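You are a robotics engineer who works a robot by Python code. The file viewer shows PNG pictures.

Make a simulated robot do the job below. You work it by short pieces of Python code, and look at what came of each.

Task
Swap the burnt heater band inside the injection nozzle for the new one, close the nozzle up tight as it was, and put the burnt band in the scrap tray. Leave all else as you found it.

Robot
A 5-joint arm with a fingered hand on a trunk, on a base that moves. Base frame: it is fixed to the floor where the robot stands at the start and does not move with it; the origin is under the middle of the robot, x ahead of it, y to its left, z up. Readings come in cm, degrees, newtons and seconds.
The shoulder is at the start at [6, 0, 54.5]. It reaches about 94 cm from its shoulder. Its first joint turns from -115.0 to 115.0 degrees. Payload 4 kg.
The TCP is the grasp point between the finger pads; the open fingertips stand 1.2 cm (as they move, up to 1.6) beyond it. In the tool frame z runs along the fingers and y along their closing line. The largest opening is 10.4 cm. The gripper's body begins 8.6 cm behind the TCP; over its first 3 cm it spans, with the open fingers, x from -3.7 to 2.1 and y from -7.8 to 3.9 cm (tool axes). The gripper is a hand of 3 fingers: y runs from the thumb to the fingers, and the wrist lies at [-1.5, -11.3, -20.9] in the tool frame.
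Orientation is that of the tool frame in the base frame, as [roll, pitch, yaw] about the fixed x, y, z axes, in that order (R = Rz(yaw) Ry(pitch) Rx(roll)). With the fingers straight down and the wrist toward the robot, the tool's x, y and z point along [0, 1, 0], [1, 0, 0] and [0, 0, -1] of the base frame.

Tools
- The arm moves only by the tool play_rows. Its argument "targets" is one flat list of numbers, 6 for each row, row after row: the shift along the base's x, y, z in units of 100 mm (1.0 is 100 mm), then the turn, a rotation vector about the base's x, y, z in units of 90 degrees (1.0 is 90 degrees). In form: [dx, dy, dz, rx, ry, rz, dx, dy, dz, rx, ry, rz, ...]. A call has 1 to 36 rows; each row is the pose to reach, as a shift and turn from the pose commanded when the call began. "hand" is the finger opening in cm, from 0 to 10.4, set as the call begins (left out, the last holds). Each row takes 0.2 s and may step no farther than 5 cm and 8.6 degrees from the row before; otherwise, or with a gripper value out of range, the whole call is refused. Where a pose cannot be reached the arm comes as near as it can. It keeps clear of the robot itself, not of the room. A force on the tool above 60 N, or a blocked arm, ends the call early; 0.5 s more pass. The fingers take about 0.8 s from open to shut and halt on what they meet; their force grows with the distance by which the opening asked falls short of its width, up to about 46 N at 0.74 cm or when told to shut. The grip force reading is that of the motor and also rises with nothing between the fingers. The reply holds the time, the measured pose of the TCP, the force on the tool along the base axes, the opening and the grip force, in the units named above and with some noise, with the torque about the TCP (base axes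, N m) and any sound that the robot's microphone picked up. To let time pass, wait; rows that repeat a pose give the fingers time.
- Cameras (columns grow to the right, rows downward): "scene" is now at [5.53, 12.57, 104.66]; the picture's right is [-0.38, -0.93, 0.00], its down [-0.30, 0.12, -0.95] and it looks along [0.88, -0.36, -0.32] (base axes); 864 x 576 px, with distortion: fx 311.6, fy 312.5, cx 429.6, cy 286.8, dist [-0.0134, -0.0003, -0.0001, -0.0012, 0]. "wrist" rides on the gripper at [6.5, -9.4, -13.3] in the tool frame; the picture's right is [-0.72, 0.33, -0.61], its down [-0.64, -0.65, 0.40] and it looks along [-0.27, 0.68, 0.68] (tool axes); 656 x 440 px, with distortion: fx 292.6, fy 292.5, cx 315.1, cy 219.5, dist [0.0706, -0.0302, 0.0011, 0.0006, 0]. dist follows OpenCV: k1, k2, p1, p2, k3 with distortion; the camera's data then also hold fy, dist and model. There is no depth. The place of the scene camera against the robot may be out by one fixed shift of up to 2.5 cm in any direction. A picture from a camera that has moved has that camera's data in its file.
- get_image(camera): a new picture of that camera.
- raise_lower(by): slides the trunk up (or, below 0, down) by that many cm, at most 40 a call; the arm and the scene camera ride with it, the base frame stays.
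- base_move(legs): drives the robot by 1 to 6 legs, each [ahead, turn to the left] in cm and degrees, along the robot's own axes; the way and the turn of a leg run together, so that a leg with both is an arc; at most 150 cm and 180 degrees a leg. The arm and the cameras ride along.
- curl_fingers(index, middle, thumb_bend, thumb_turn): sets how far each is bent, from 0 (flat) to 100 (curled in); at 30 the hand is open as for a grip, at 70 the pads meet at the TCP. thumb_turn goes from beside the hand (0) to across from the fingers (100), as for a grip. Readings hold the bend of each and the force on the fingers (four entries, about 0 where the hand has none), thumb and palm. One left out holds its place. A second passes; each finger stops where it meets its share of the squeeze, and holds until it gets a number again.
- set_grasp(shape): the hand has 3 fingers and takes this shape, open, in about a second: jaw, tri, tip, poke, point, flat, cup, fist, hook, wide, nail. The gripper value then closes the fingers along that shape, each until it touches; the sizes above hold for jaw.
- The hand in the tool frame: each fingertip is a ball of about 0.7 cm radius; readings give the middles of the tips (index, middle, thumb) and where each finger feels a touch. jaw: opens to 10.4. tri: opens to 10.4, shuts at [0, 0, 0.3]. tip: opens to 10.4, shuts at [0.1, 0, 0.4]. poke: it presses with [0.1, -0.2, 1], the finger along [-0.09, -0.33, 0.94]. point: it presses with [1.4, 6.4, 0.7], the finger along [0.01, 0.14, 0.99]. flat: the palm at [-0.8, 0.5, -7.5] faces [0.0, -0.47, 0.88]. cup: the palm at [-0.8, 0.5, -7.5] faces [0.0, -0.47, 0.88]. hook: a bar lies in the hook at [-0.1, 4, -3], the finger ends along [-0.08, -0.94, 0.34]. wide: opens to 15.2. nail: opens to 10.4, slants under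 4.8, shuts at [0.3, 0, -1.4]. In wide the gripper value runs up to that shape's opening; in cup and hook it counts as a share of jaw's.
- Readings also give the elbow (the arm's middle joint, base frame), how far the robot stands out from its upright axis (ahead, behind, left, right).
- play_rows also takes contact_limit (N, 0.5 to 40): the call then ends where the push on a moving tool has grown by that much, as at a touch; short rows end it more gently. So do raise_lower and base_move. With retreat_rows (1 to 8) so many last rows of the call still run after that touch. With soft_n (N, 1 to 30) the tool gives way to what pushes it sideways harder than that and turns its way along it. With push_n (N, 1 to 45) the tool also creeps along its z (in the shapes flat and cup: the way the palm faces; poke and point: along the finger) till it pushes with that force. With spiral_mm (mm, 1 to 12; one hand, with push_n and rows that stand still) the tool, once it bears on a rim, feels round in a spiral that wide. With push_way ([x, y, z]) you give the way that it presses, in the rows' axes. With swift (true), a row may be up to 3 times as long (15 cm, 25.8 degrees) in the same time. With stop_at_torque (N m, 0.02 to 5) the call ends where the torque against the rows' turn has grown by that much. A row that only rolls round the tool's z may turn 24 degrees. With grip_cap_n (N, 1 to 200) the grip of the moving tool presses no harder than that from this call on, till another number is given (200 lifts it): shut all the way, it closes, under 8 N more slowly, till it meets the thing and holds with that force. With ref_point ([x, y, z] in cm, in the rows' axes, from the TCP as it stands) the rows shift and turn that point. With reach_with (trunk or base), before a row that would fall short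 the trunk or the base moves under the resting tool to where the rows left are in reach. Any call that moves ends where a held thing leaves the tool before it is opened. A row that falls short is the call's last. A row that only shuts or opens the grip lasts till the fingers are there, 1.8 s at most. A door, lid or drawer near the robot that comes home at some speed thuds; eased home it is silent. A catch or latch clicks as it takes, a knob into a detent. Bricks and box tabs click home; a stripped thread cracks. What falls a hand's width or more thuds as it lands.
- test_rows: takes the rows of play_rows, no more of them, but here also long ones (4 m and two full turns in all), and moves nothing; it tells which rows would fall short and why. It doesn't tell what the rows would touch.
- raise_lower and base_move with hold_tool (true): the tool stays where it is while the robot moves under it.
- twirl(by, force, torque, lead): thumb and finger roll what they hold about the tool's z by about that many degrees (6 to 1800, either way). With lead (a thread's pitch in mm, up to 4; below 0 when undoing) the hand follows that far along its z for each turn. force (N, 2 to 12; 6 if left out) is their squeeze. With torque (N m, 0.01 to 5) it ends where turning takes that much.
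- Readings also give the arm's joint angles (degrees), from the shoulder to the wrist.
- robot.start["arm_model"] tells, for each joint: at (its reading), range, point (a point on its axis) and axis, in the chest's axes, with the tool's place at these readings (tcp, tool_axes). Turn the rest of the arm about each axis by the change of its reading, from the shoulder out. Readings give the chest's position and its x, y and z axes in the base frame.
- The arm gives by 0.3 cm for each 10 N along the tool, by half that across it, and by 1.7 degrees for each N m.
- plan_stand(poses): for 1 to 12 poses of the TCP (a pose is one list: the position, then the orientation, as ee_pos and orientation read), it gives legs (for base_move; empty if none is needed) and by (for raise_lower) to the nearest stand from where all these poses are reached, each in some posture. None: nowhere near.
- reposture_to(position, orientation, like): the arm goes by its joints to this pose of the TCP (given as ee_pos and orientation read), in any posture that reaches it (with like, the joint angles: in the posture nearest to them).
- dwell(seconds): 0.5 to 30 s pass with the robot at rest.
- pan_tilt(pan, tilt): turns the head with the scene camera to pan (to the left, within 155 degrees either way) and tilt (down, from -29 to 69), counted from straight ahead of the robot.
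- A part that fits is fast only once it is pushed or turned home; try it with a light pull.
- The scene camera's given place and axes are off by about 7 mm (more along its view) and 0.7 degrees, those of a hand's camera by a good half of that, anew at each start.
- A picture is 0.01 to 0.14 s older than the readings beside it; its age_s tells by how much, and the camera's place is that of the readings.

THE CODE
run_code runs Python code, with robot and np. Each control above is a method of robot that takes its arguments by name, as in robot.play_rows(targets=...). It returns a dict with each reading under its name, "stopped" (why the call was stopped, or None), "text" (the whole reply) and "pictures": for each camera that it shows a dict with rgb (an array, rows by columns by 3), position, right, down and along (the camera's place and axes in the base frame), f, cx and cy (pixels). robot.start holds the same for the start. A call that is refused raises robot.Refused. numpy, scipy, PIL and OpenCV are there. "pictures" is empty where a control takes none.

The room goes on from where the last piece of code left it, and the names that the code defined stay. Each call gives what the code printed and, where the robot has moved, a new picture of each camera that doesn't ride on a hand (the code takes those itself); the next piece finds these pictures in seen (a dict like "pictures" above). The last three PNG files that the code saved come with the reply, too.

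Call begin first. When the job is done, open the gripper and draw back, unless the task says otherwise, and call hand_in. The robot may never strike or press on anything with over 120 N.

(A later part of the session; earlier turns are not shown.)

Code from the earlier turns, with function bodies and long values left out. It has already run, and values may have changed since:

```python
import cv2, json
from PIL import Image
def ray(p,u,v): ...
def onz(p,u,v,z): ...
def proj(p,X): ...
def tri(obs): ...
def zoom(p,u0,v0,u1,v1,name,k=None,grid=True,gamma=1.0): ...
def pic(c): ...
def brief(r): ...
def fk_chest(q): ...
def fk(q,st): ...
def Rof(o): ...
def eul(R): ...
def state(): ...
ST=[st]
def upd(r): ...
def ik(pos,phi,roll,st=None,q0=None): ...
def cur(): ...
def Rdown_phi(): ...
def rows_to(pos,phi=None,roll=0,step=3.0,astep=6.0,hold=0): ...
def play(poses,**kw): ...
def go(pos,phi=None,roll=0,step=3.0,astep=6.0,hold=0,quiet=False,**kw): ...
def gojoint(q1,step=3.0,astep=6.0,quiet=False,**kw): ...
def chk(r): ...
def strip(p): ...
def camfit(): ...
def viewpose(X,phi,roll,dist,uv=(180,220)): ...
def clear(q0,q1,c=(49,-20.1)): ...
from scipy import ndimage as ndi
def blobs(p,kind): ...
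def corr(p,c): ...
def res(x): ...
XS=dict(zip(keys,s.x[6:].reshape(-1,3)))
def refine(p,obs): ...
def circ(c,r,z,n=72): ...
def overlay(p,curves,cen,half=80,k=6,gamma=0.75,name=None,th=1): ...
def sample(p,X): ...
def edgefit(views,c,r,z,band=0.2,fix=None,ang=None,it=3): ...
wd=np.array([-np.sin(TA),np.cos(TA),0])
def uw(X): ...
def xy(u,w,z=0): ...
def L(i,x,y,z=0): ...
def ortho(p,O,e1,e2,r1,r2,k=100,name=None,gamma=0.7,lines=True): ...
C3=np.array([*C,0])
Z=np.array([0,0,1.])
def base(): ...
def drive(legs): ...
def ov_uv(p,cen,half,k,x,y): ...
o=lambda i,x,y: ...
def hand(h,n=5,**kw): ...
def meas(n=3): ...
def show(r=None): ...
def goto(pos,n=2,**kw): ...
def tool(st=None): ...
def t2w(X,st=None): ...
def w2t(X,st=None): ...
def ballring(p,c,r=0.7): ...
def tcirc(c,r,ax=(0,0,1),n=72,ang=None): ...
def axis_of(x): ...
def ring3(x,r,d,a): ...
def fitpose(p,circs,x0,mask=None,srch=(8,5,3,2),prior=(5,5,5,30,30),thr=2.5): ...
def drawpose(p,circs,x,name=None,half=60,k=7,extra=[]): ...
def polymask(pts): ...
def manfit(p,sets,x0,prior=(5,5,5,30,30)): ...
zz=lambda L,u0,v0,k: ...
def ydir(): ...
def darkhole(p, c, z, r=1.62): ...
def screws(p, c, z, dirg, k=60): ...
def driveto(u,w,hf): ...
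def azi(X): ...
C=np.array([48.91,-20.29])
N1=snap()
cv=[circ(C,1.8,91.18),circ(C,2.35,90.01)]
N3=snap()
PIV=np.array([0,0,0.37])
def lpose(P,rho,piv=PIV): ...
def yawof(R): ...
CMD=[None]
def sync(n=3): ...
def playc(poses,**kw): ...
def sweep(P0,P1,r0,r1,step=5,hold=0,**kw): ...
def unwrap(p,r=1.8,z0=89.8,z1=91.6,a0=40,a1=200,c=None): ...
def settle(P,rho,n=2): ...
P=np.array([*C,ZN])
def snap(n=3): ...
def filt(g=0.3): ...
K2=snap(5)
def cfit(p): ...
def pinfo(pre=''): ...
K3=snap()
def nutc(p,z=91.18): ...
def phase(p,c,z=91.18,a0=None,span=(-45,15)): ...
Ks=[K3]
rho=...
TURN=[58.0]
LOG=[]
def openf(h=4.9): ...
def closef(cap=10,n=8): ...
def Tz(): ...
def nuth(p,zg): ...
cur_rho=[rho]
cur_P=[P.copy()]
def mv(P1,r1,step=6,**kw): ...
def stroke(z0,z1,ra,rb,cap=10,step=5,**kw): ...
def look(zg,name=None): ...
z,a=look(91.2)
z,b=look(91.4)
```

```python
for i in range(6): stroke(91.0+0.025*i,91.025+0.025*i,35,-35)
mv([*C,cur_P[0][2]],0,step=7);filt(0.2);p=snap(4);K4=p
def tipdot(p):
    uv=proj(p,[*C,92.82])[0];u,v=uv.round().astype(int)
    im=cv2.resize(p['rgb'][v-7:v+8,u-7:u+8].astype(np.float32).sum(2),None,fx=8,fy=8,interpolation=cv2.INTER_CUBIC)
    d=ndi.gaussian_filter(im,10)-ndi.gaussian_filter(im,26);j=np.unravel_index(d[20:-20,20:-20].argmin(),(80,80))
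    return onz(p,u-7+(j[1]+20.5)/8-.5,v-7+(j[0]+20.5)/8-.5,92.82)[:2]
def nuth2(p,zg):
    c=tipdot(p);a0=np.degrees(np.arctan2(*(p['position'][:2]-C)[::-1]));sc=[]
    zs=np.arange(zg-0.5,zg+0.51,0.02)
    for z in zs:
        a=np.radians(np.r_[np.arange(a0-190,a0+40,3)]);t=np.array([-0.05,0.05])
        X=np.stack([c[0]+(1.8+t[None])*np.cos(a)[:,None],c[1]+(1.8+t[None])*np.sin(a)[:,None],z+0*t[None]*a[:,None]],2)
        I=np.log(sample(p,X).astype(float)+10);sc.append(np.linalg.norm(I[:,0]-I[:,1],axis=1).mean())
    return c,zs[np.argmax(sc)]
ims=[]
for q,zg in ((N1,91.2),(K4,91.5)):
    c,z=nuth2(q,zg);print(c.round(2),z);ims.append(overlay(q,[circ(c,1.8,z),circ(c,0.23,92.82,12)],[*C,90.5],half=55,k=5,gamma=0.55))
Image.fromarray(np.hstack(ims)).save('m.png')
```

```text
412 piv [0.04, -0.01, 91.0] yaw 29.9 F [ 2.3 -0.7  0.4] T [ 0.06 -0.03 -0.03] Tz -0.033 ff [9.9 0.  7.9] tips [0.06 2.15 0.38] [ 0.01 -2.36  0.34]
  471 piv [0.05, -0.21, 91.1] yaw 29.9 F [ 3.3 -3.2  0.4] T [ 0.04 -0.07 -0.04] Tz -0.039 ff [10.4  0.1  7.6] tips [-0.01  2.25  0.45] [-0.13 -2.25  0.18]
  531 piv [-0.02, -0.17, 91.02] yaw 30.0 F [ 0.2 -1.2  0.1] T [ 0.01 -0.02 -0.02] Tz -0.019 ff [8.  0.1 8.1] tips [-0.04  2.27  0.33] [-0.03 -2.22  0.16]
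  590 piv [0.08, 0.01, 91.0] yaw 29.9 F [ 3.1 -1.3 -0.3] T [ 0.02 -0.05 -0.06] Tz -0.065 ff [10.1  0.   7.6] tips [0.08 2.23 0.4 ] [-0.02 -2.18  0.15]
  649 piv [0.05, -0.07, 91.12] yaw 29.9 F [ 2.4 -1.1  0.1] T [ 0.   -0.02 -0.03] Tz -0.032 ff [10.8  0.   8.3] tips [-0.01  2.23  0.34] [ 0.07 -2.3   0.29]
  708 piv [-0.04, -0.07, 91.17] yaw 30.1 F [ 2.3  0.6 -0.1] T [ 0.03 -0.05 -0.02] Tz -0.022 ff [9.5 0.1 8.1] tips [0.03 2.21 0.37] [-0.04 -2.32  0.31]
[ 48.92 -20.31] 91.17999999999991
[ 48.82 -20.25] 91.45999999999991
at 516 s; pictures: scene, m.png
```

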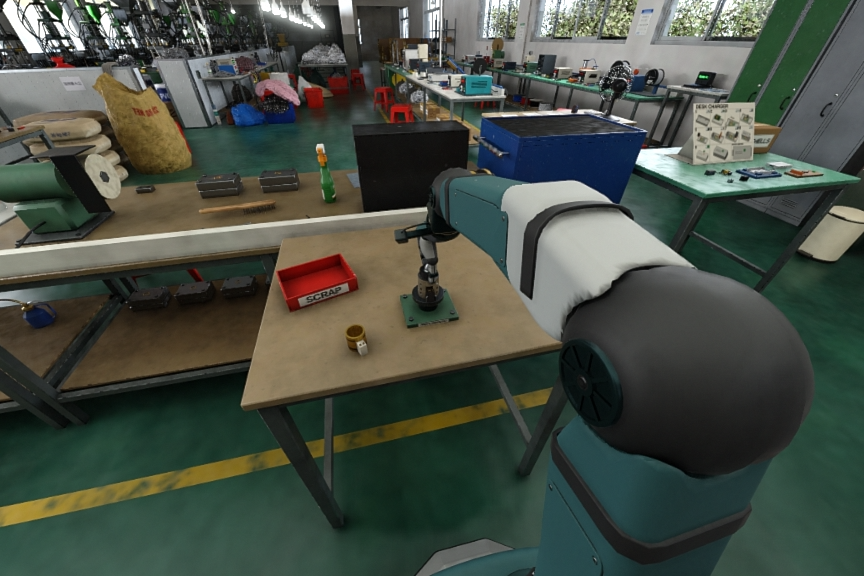

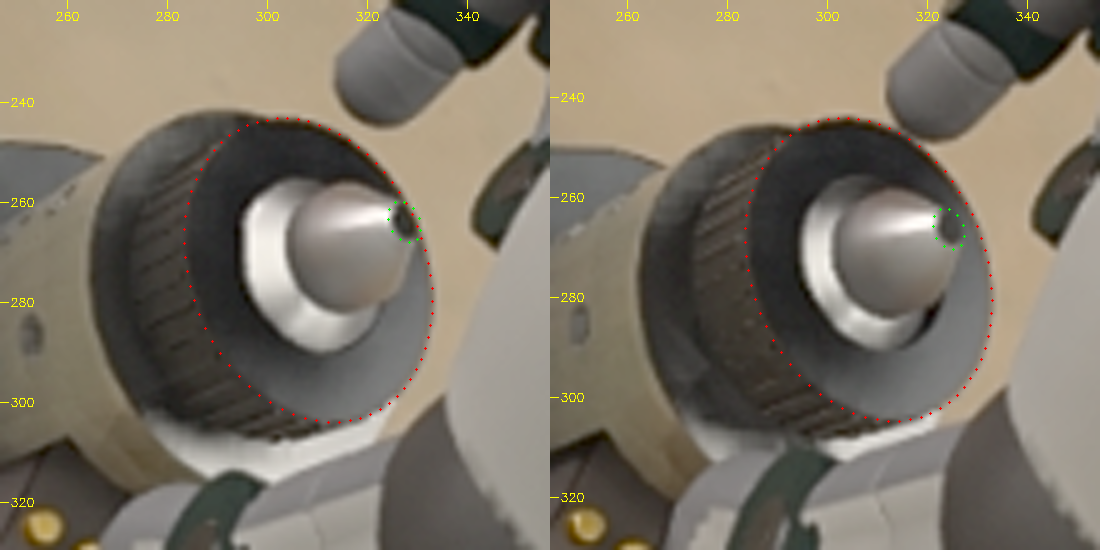

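```python
def ztop(): return 91.18+0.15*TURN[0]/360
def pulltest(z,dz=0.35):
    mv([*C,z],0,step=7);filt(0.2);closef(10);meas(1);f0=ST[0]['mean force'][2]
    r=sweep([*C,z],[*C,z+dz],0,0,hold=2,contact_limit=4);f1=r.get('mean force',r['contact_force'])[2]
    print('pull at',round(TURN[0]),'Fz',f0,f1,r['stopped'],r['ee_pos'][2])
    free=(not r['stopped']) and f1>-1.6
    if free: cur_P[0]=np.array([*C,z+dz])
    else:
        playc([lpose(np.array([*C,z]),0)]);openf();filt(0.3)
    return free
free=pulltest(ztop()-0.5)
for k in range(4):
    if free: break
    for i in range(2):
        z=ztop()-0.5;stroke(z,z+0.025,35,-35)
    free=pulltest(ztop()-0.5)
p=snap(4);c,z=nuth2(p,ztop());print(free,TURN,c,z,ztop())
overlay(p,[circ(c,1.8,z),circ(c,0.23,92.82,12)],[*C,90.5],half=55,k=6,gamma=0.55,name='m.png')
```

```text
>> stopped in row 2: the force on the tool changed by as much as was asked; the commanded pose now lies on the row's line, as far along as the tool got
pull at 708 Fz -0.45 0.0 stopped in row 2: the force on the tool changed by as much as was asked; the commanded pose now lies on the row's line, as far along as the tool got 91.32
  767 piv [0.12, -0.23, 91.01] yaw 29.9 F [ 3.8 -2.7  0.2] T [ 0.02 -0.03 -0.04] Tz -0.039 ff [12.   0.   8.5] tips [0.07 2.18 0.41] [ 0.   -2.3   0.34]
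  826 piv [0.04, -0.13, 91.03] yaw 29.8 F [ 4.7 -3.8  0.3] T [ 0.02 -0.02 -0.02] Tz -0.021 ff [11.8  0.1  7. ] tips [-0.03  2.21  0.39] [ 0.   -2.32  0.21]
>> stopped in row 3: the force on the tool changed by as much as was asked; the commanded pose now lies on the row's line, as far along as the tool got
pull at 826 Fz 0.4 -0.23 stopped in row 3: the force on the tool changed by as much as was asked; the commanded pose now lies on the row's line, as far along as the tool got 91.4
  885 piv [0.04, 0.04, 91.13] yaw 29.8 F [ 2.3 -0.6  0.8] T [ 0.01 -0.02 -0.06] Tz -0.064 ff [10.7  0.   8.5] tips [0.11 2.21 0.37] [ 0.06 -2.31  0.24]
  944 piv [0.05, 0.07, 91.07] yaw 30.0 F [ 3.1  0.2 -0.2] T [ 0.01 -0.06 -0.02] Tz -0.026 ff [10.8  0.   7.5] tips [0.08 2.23 0.42] [-0.08 -2.22  0.31]
>> stopped in row 2: the force on the tool changed by as much as was asked; the commanded pose now lies on the row's line, as far along as the tool got
pull at 944 Fz -0.03 -0.9 stopped in row 2: the force on the tool changed by as much as was asked; the commanded pose now lies on the row's line, as far along as the tool got 91.47
 1003 piv [0.09, -0.05, 91.15] yaw 29.9 F [ 2.4 -1.4  1.9] T [ 0.02 -0.04 -0.04] Tz -0.043 ff [10.8  0.   8.1] tips [0.01 2.02 0.46] [ 0.08 -2.33  0.29]
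 1063 piv [0.04, 0.02, 91.17] yaw 30.0 F [0.9 0.2 0.2] T [ 0.05 -0.01 -0.02] Tz -0.021 ff [9.2 0.1 9.3] tips [-0.03  2.17  0.33] [-0.13 -2.31  0.28]
>> stopped in row 3: the force on the tool changed by as much as was asked; the commanded pose now lies on the row's line, as far along as the tool got
pull at 1063 Fz -0.17 -3.25 stopped in row 3: the force on the tool changed by as much as was asked; the commanded pose now lies on the row's line, as far along as the tool got 91.45
 1122 piv [-0.04, -0.11, 91.08] yaw 29.9 F [2.3 0.9 0.3] T [ 0.03 -0.03 -0.02] Tz -0.021 ff [10.2  0.   7.8] tips [-0.06  2.19  0.37] [ 0.11 -2.34  0.33]
 1181 piv [0.06, -0.14, 91.17] yaw 29.8 F [ 2.   0.4 -0. ] T [ 0.05 -0.02 -0.05] Tz -0.05 ff [10.7  0.1  8.6] tips [0.02 2.14 0.41] [ 0.07 -2.27  0.26]
pull at 1181 Fz -0.15 -3.48 None 91.66
False [np.float64(1180.7047386491527)] [ 48.996551   -20.39625025] 91.67196030777039 91.67196030777049
at 635 s; pictures: scene, m.png
```

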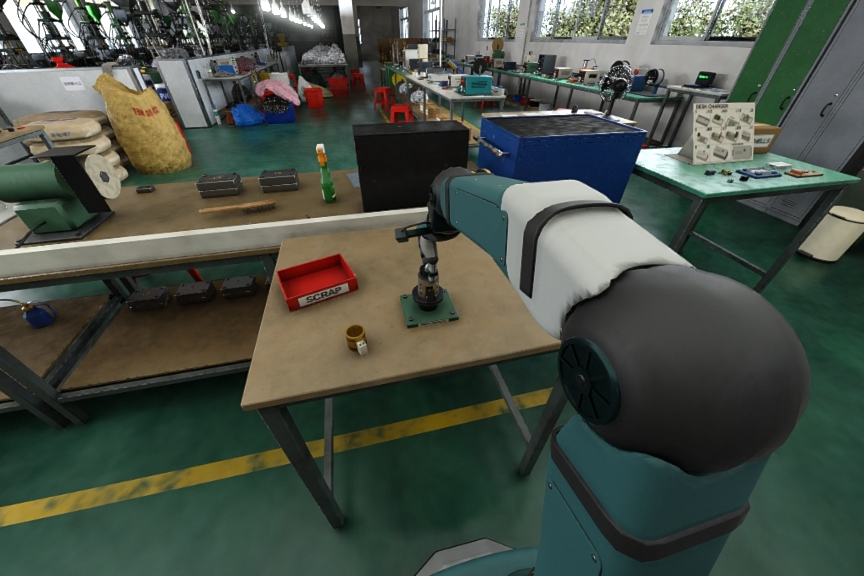

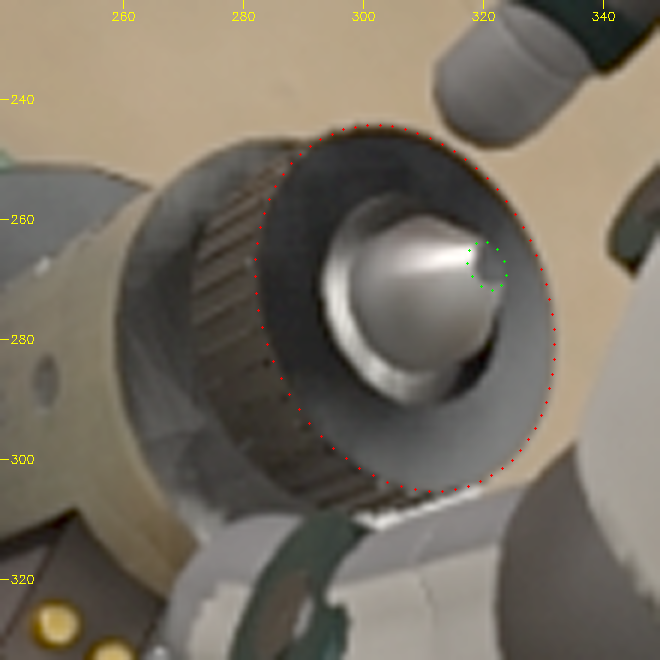

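```python
for k in range(5):
    if free: break
    for i in range(2):
        z=ztop()-0.55;stroke(z,z+0.025,35,-35)
    free=pulltest(ztop()-0.55,dz=0.45)
p=snap(4);c,z=nuth2(p,ztop()+0.45*free);print(free,TURN,c,z,ztop())
overlay(p,[circ(c,1.8,z),circ(c,0.23,92.82,12)],[*C,90.5],half=55,k=6,gamma=0.55,name='m.png')
```

```text
1240 piv [0.02, -0.04, 91.05] yaw 29.9 F [ 2.8 -3.1  0.2] T [ 0.01 -0.03  0.  ] Tz -0.003 ff [9.8 0.  8. ] tips [-0.04  2.36  0.41] [-0.06 -2.19  0.31]
 1299 piv [0.16, -0.09, 91.2] yaw 30.0 F [ 2.9 -1.2  0.8] T [ 0.04 -0.02 -0.02] Tz -0.023 ff [9.8 0.1 7.1] tips [-0.01  2.18  0.36] [ 0.06 -2.31  0.28]
>> stopped in row 3: the force on the tool changed by as much as was asked; the commanded pose now lies on the row's line, as far along as the tool got
pull at 1299 Fz 0.54 -1.27 stopped in row 3: the force on the tool changed by as much as was asked; the commanded pose now lies on the row's line, as far along as the tool got 91.57
 1358 piv [-0.12, -0.04, 91.21] yaw 30.0 F [ 1.6 -3.8  0.2] T [ 0.02  0.01 -0.04] Tz -0.036 ff [9.4 0.1 8.3] tips [0.03 2.43 0.35] [ 0.03 -2.14  0.26]
 1417 piv [-0.02, 0.01, 91.27] yaw 30.0 F [ 3.5 -2.4  1.1] T [ 0.05 -0.04 -0.04] Tz -0.044 ff [11.6  0.   8.3] tips [-0.01  2.17  0.41] [ 0.08 -2.17  0.34]
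>> stopped in row 2: the force on the tool changed by as much as was asked; the commanded pose now lies on the row's line, as far along as the tool got
pull at 1417 Fz 0.16 -0.5 stopped in row 2: the force on the tool changed by as much as was asked; the commanded pose now lies on the row's line, as far along as the tool got 91.51
 1476 piv [-0.06, -0.01, 91.3] yaw 30.0 F [ 4.7 -1.1 -0.1] T [ 0.   -0.05 -0.04] Tz -0.045 ff [12.6  0.   7.7] tips [-0.03  2.28  0.45] [-0.14 -2.15  0.19]
 1535 piv [-0.2, 0.07, 91.34] yaw 29.8 F [ 0.9 -2.   1. ] T [ 0.04 -0.04  0.  ] Tz 0.002 ff [9.1 0.  8.7] tips [0.04 2.3  0.44] [-0.05 -2.18  0.34]
pull at 1535 Fz 0.02 -1.5 None 92.07
True [np.float64(1534.9450991528872)] [ 49.13813211 -19.94172362] 91.98956045798033 91.81956045798037
at 716 s; pictures: scene, m.png
```

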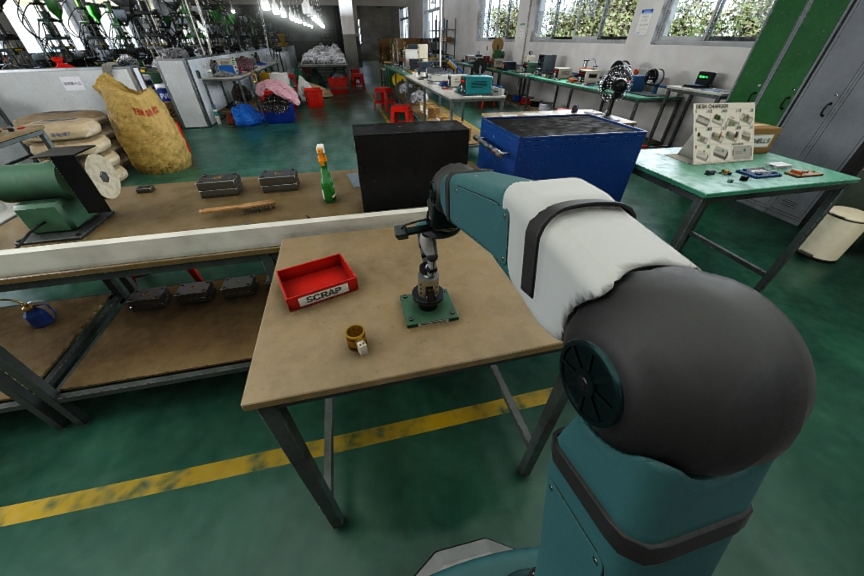

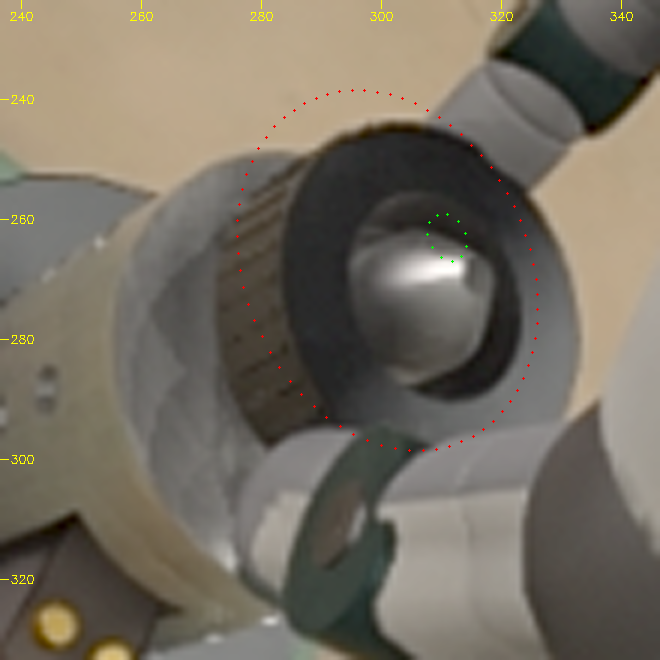

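```python
TURN_FREE=(1417,1535)
z=cur_P[0][2]
for z1 in (z+0.5,z+1.2,z+2.2,z+4):
    r=mv([*C,z1],0,hold=2,contact_limit=5);pinfo()
    if r['stopped']:break
p=snap(4);NUTH=p
overlay(p,[],[*C,93],half=90,k=5,gamma=0.6,name='m.png')
```

```text
piv [0.13, 0.05, 92.29] yaw 0.2 F [ 0.1 -0.3 -0.8] T [-0.02  0.01  0.  ] Tz -0.0 ff [9.6 0.  9.7] tips [-0.08  2.13  0.42] [-0.04 -2.38  0.32]
 piv [-0.1, 0.04, 92.84] yaw 0.2 F [-0.   0.1 -0.6] T [-0.02  0.01  0.  ] Tz -0.0 ff [9.6 0.  9.7] tips [-0.08  2.13  0.42] [-0.04 -2.38  0.32]
 piv [-0.08, -0.16, 93.93] yaw 0.2 F [ 0.1  0.5 -0.9] T [ 0.01 -0.01  0.01] Tz 0.01 ff [9.6 0.1 9.7] tips [-0.08  2.13  0.42] [-0.04 -2.38  0.32]
 piv [-0.06, -0.17, 95.74] yaw 0.2 F [ 0.3  0.  -0.5] T [-0.01 -0.02 -0.01] Tz -0.01 ff [9.5 0.  9.5] tips [-0.08  2.13  0.42] [-0.04 -2.38  0.32]
at 721 s; pictures: scene, m.png
```

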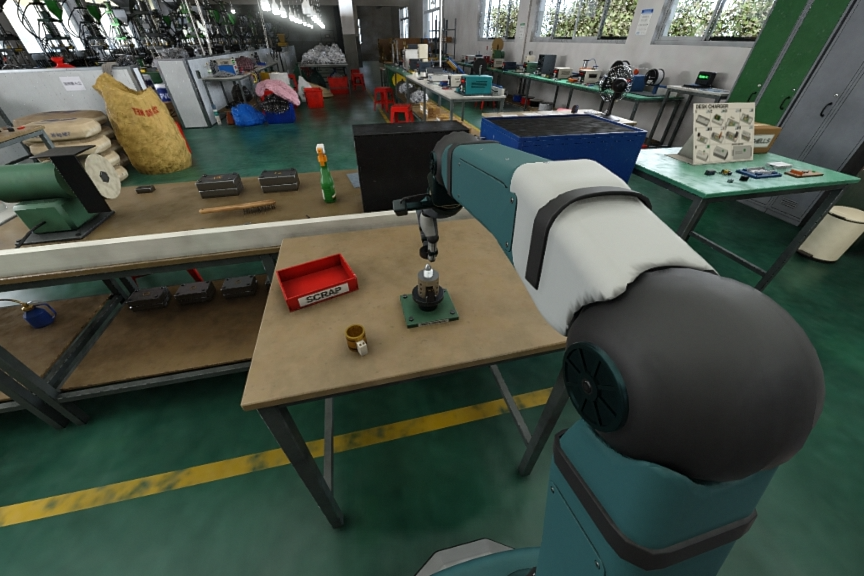

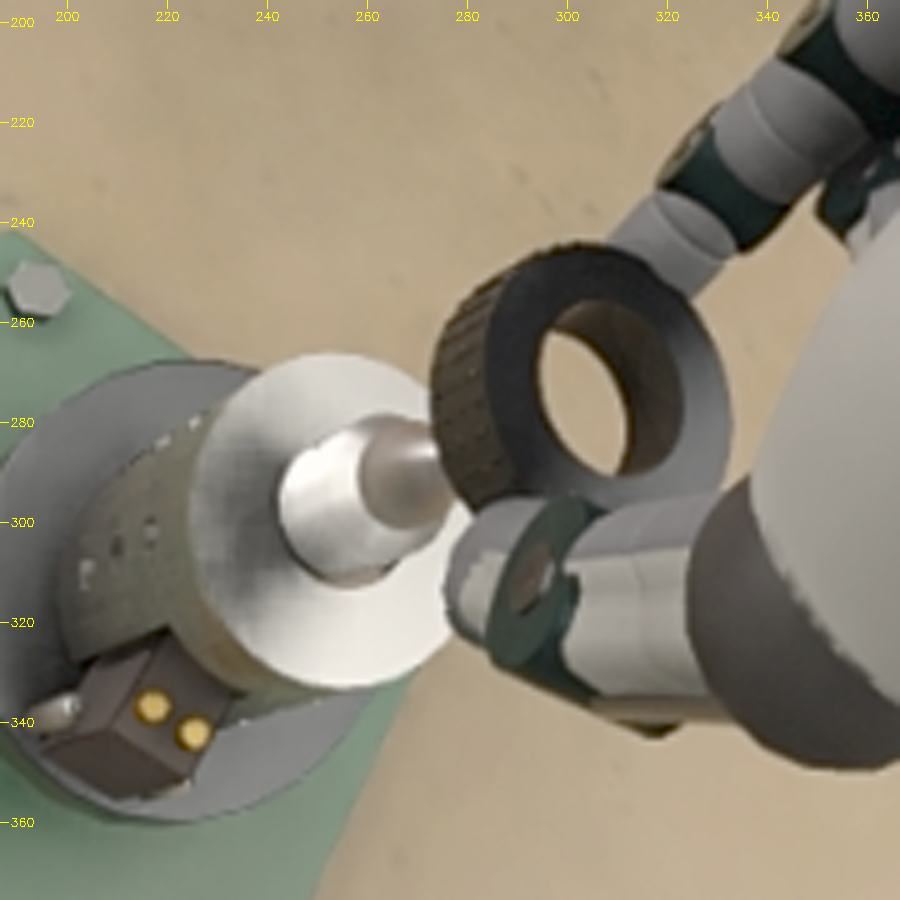

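```python
def mvl(P1,ds=1.5,hold=0,**kw):
    P0=cur_P[0];P1=np.array(P1,float);n=int(max(1,np.ceil(np.linalg.norm(P1-P0)/ds)))
    poses=[lpose(P0+(P1-P0)*i/n,cur_rho[0]) for i in range(1,n+1)];poses+=[poses[-1]]*hold
    while poses:
        r=playc(poses[:36],**kw);poses=poses[36:]
        if r['stopped']:break
    cur_P[0]=CMD[0][0]+CMD[0][1]@PIV
    return r
def sh(pre=''):
    p,R=tool();s=ST[0];print(pre,'piv',(p+R@PIV).round(2),'ori',np.round(s['orientation'],1),'F',np.round(s.get('mean force',s['contact_force']),1),'T',np.round(s['ft_torque'],2),'gap',np.round(s['finger_gap'],2),'ff',np.round(s['finger forces'],1)[[0,1,4]],s['stopped'] and s['stopped'][:30])
NUTP=xy(50,-14)
mvl(NUTP+[0,0,96]);filt(0.2);mvl(NUTP+[0,0,82.2]);filt(0.2)
r=mvl(NUTP+[0,0,80.6],ds=0.25,contact_limit=2.5);meas(1);sh()
r=playc([CMD[0]]*6,hand=4.9);sh()
mvl(cur_P[0]+[0,0,7],ds=1,grip_cap_n=200);filt(0.3)
p=snap();overlay(p,[circ(NUTP,1.8,81.5)],NUTP+[0,0,81],half=70,k=6,name='m.png')
```

```text
>> stopped in row 7: the force on the tool changed by as much as was asked; the commanded pose now lies on the row's line, as far along as the tool got
 piv [ 40.55 -32.4   80.87] ori [180.    0.1  51.5] F [-0.4 -0.1  0.4] T [ 0.   -0.03  0.02] gap 2.81 ff [11.3  0.  10.2] None
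 piv [ 40.55 -32.41  80.86] ori [180.    0.1  51.5] F [-0.   0.2  0.2] T [ 0.   -0.03 -0.02] gap 4.99 ff [0.1 0.  0. ] None
at 733 s; pictures: scene, m.png
```

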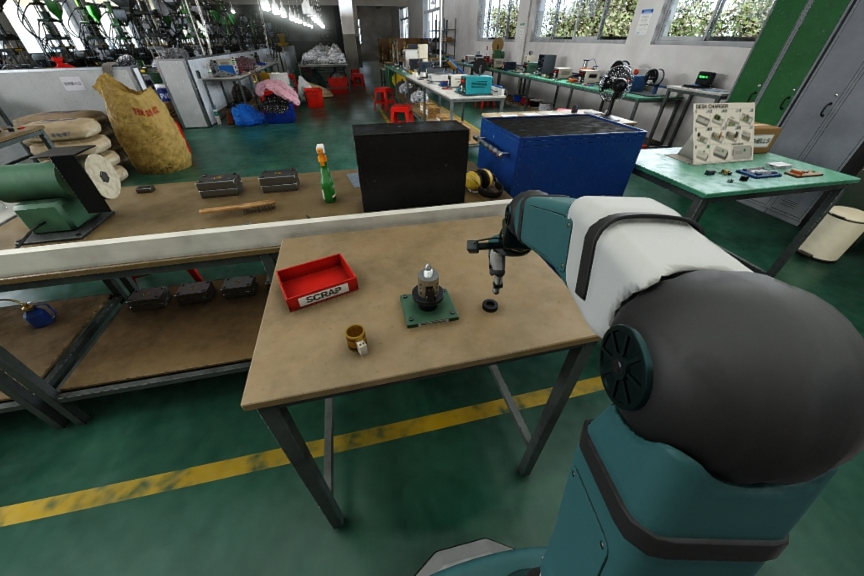

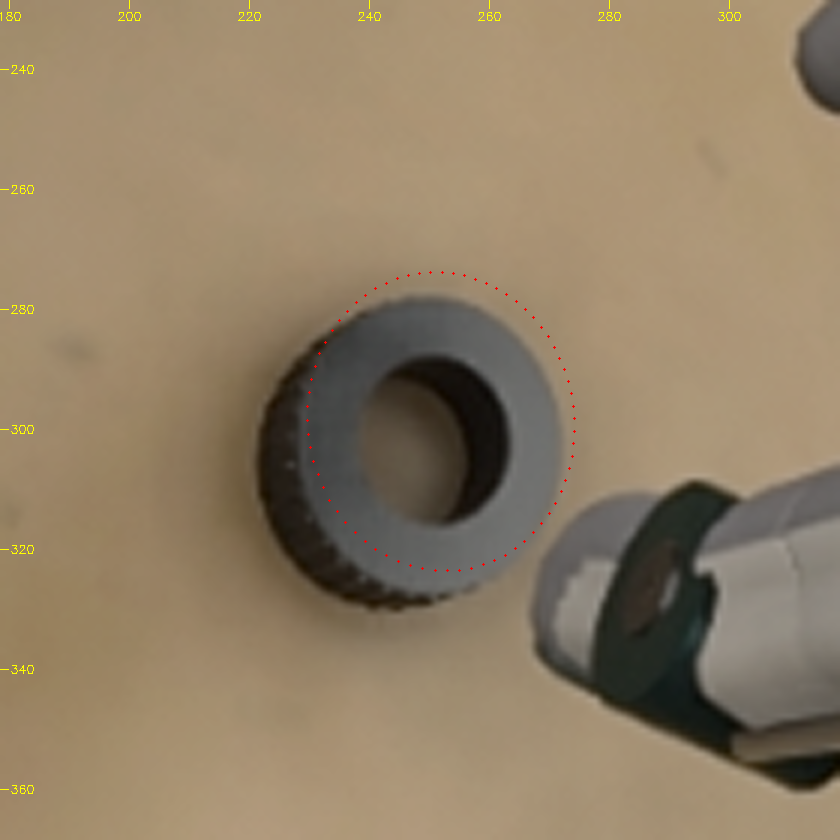

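```python
mvl(NUTP+[0,0,97]);upd(robot.set_grasp(shape='tri'));playc([CMD[0]]*4,hand=7.0);filt(0.3)
Yn=np.array([np.cos(np.radians(-22.85)),np.sin(np.radians(-22.85)),0])
GS=np.array([*C,0])+0.25*Yn
mvl(GS+[0,0,97]);filt(0.3);mvl(GS+[0,0,93],ds=1);filt(0.3)
r=mvl(GS+[0,0,89.15],ds=0.5,contact_limit=4);sh()
SL0=snap()
closef(14);robot.dwell(seconds=3);SL1=snap();sh();print(ST[0]['fingertips'],ST[0].get('touch'))
cv=[circ(C,2.35,90.01)]
Image.fromarray(np.hstack([overlay(q,cv,[*C,88.5],half=80,k=4,gamma=0.6) for q in (SL0,SL1)])).save('m.png')
```

```text
piv [ 49.23 -20.52  89.21] ori [179.7   0.   66.9] F [-0.6  1.   0.5] T [ 0.   -0.01 -0.02] gap 6.93 ff [0. 0. 0.] None
 piv [ 49.23 -20.52  89.21] ori [179.7   0.   66.9] F [ 0.6 -0.5  0.1] T [ 0.01 -0.04 -0.02] gap 3.59 ff [5.3 4.8 9.8] None
[[0.93, 2.29, 0.47], [-0.88, 2.24, 0.45], [0.02, -3.12, 0.4]] [[0.71, 1.85, 0.41], [-0.54, 1.77, 0.45], [-0.06, -2.54, 0.32]]
at 750 s; pictures: scene, m.png
```

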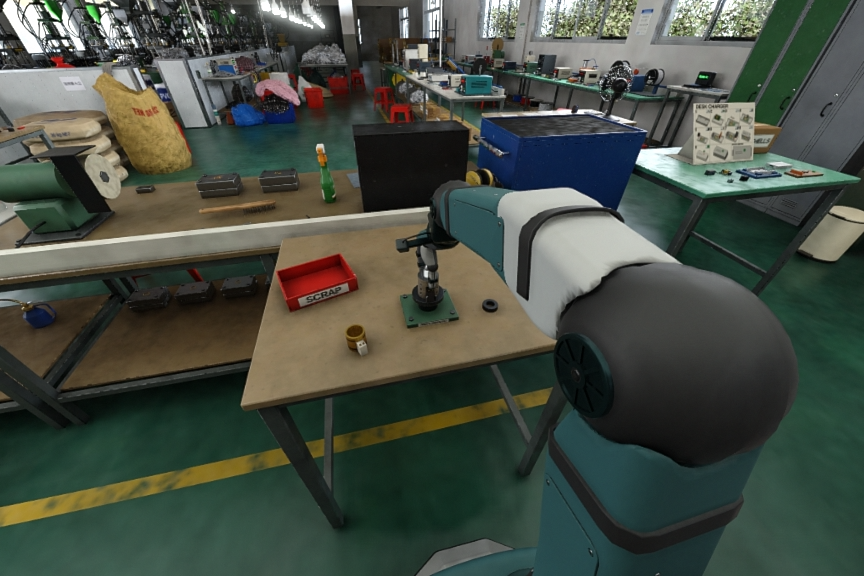

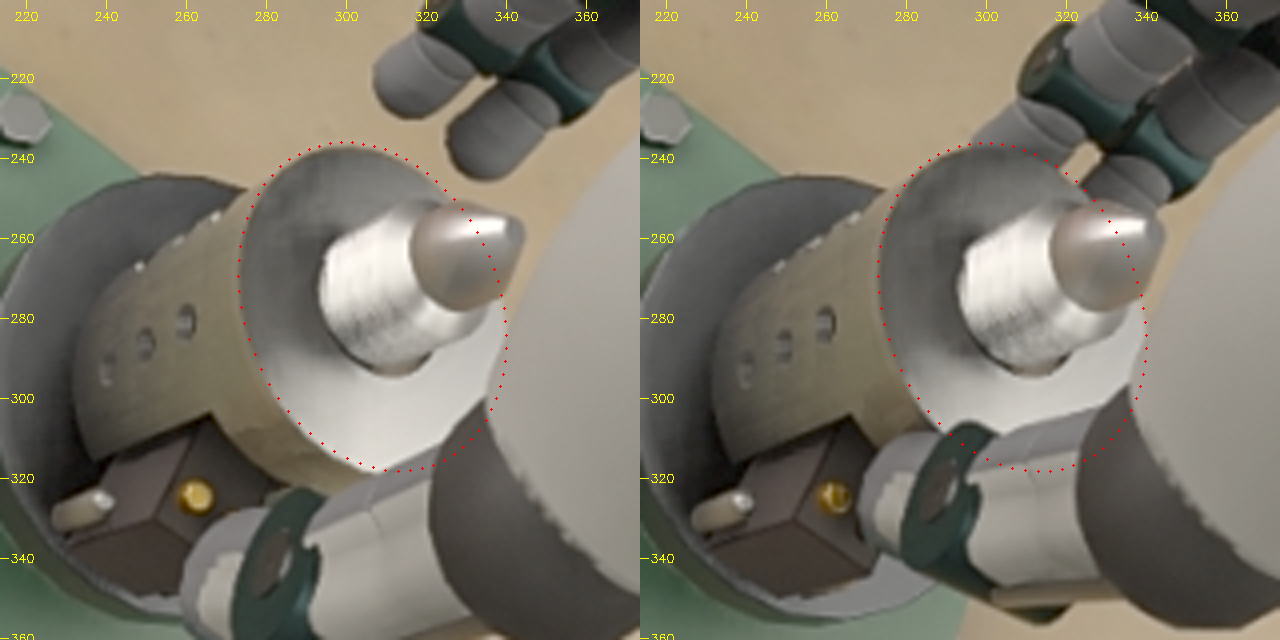

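```python
SL_GRASP=(CMD[0][0].copy(),CMD[0][1].copy())
ims=[]
for z in (90,92,94.5):
    r=mvl(GS+[0,0,z],ds=0.3,hold=2,contact_limit=6);sh()
    q=snap();ims.append(overlay(q,[],t2w([0,0,1.5]),half=80,k=3,gamma=0.6))
    if r['stopped']:break
Image.fromarray(np.hstack(ims)).save('m.png')
```

```text
piv [ 49.21 -20.53  89.94] ori [179.7   0.   66.9] F [-0.3  0.  -1.7] T [-0.01  0.01  0.02] gap 3.52 ff [ 7.7  6.  13.5] None
 piv [ 49.16 -20.63  92.07] ori [179.7   0.   66.9] F [-0.2  0.5 -1.6] T [-0.02 -0.03  0.01] gap 3.54 ff [ 8.5  6.1 13.8] None
 piv [ 49.21 -20.62  94.34] ori [179.7   0.   66.9] F [-0.  0. -1.] T [-0.01  0.    0.  ] gap 3.56 ff [ 7.8  6.8 13.8] None
at 757 s; pictures: scene, m.png
```

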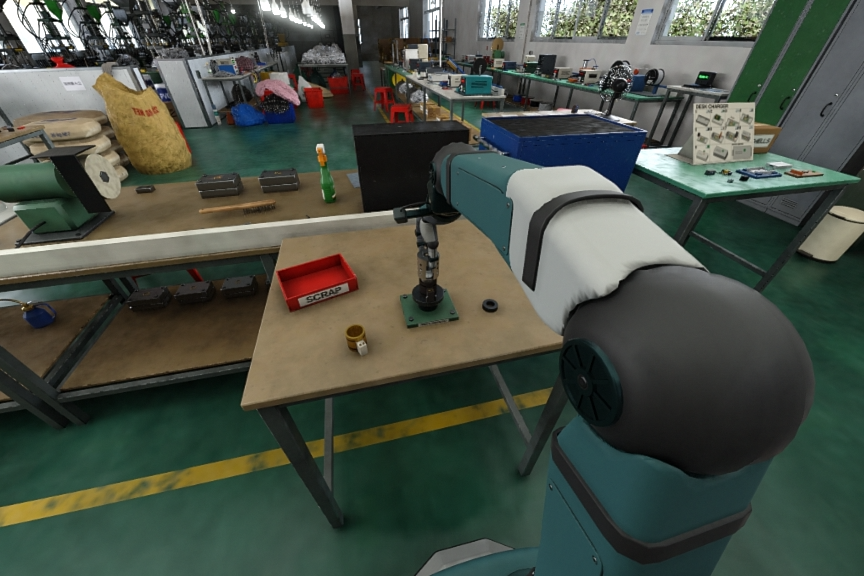

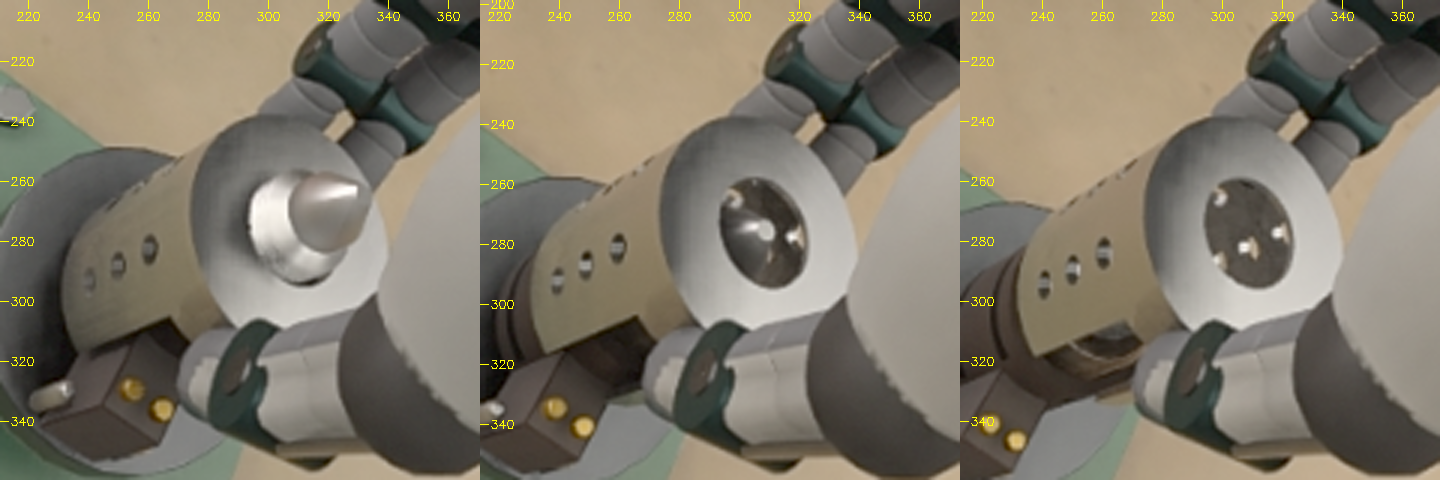

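```python
r=mvl(GS+[0,0,100],ds=0.5,contact_limit=6);sh()
SLH=snap()
SLP=xy(50,-25)
mvl(SLP+[0,0,100]);filt(0.2);mvl(SLP+[0,0,86]);filt(0.2)
r=mvl(SLP+[0,0,84.0],ds=0.25,contact_limit=3);meas(1);sh();SL_DOWN=(CMD[0][0].copy(),CMD[0][1].copy());SL_PIV=cur_P[0].copy()
SLD=snap()
r=playc([CMD[0]]*6,hand=7.0);sh()
SLE=snap()
mvl(cur_P[0]+[0,0,13],ds=1,grip_cap_n=200);filt(0.3)
Image.fromarray(np.hstack([overlay(q,[],t2w([0,0,1.5],q['st']),half=80,k=3,gamma=0.6) for q in (SLH,SLD,SLE)])).save('m.png')
mvl(xy(50,-5,98));filt(0.3)
OB=snap(5);overlay(OB,[],[*C,88],half=80,k=6,gamma=0.55,name='z0.png')
```

```text
piv [ 49.24 -20.42  99.92] ori [179.8   0.   66.9] F [ 0.8  0.  -0.7] T [-0.02  0.02 -0.02] gap 3.52 ff [ 8.6  6.6 14.3] None
>> stopped in row 8: the force on the tool changed by as much as was asked; the commanded pose now lies on the row's line, as far along as the tool got
 piv [ 36.27 -42.66  84.3 ] ori [180.    0.1  40.8] F [ 0.3  0.2 -0.4] T [0.   0.02 0.  ] gap 3.52 ff [ 9.   6.2 14. ] None
 piv [ 36.27 -42.66  84.3 ] ori [180.    0.1  40.8] F [ 0.1  0.  -0.1] T [ 0.01 -0.01  0.01] gap 7.07 ff [0. 0. 0.] None
at 779 s; pictures: scene, m.png, z0.png
```

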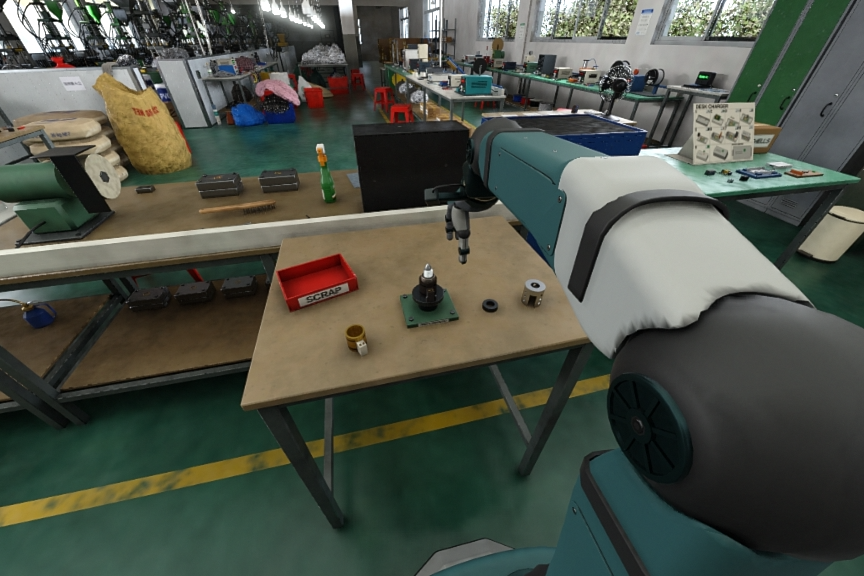

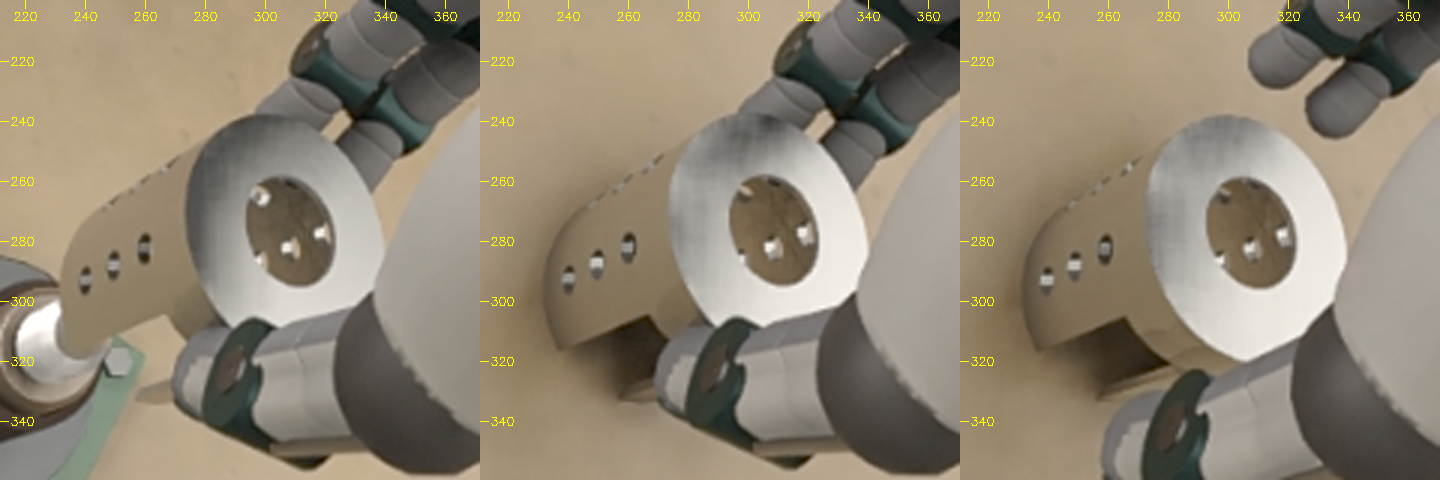

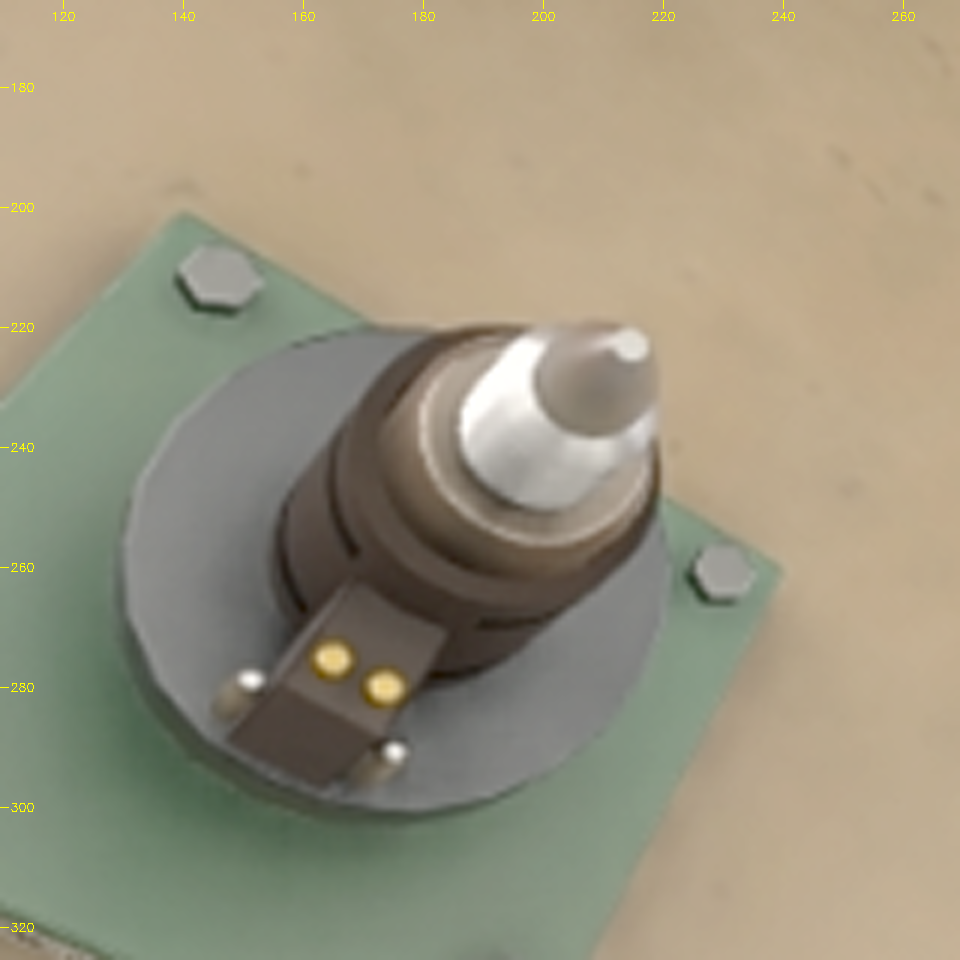

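```python
def findbolts(p,keys=('bFL','bBL','bFR','bBR')):
    im=cv2.resize(p['rgb'],None,fx=4,fy=4,interpolation=cv2.INTER_CUBIC).astype(float);out=[]
    for k in keys:
        uv=proj(p,XS[k])[0]
        if not(14<uv[0]<640 and 14<uv[1]<426): continue
        u,v=((uv+.5)*4).astype(int);w=im[v-56:v+56,u-56:u+56];c=np.median(w[48:64,48:64].reshape(-1,3),0)
        if c[1]-c[0]>8: continue
        m=(np.abs(w-c).max(2)<16)&(w[...,1]-w[...,0]<9);L,n=ndi.label(m);l=L[56,56]
        if l==0: continue
        mm=ndi.binary_fill_holes(L==l)
        if mm[0].any() or mm[-1].any() or mm[:,0].any() or mm[:,-1].any() or mm.sum()<500: continue
        cy,cx=ndi.center_of_mass(mm);out.append((k,np.array([(u-56+cx+.5)/4-.5,(v-56+cy+.5)/4-.5])))
    return out
def reg(p,keys=('bFL','bBL','bFR')):
    ob=findbolts(p,keys);q=refine(p,[(XS[k],uv) for k,uv in ob]) if ob else p
    return q,[k for k,_ in ob],(q['position']-p['position']).round(2)
OBS_=[OB]
for P1 in (xy(44,-7,93.5),xy(58,-8,96)):
    mvl(P1);filt(0.2);OBS_.append(snap(5))
R_=[]
for q in OBS_:
    q2,k,d=reg(q);print(k,d);R_.append(q2)
a=ortho(R_[1],C3,-wd,Z,(-4,4),(84,94),k=70)
cv=[circ(C,1.96,88.8),circ(C,1.58,88.8),circ(C,1.45,89.7),circ(C,1.96,84.95)]
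Image.fromarray(np.hstack([overlay(q,cv,[*C,88],half=65,k=5,gamma=0.55) for q in R_[:2]])).save('m.png')
overlay(R_[2],cv,[*C,88],half=80,k=6,gamma=0.55,name='z0.png')
```

```text
['bFL', 'bBL', 'bFR'] [ 0.01  0.02 -0.04]
['bFL', 'bBL', 'bFR'] [ 0.04 -0.    0.  ]
['bBL'] [-0.02  0.05 -0.  ]
at 784 s; pictures: scene, m.png, z0.png
```

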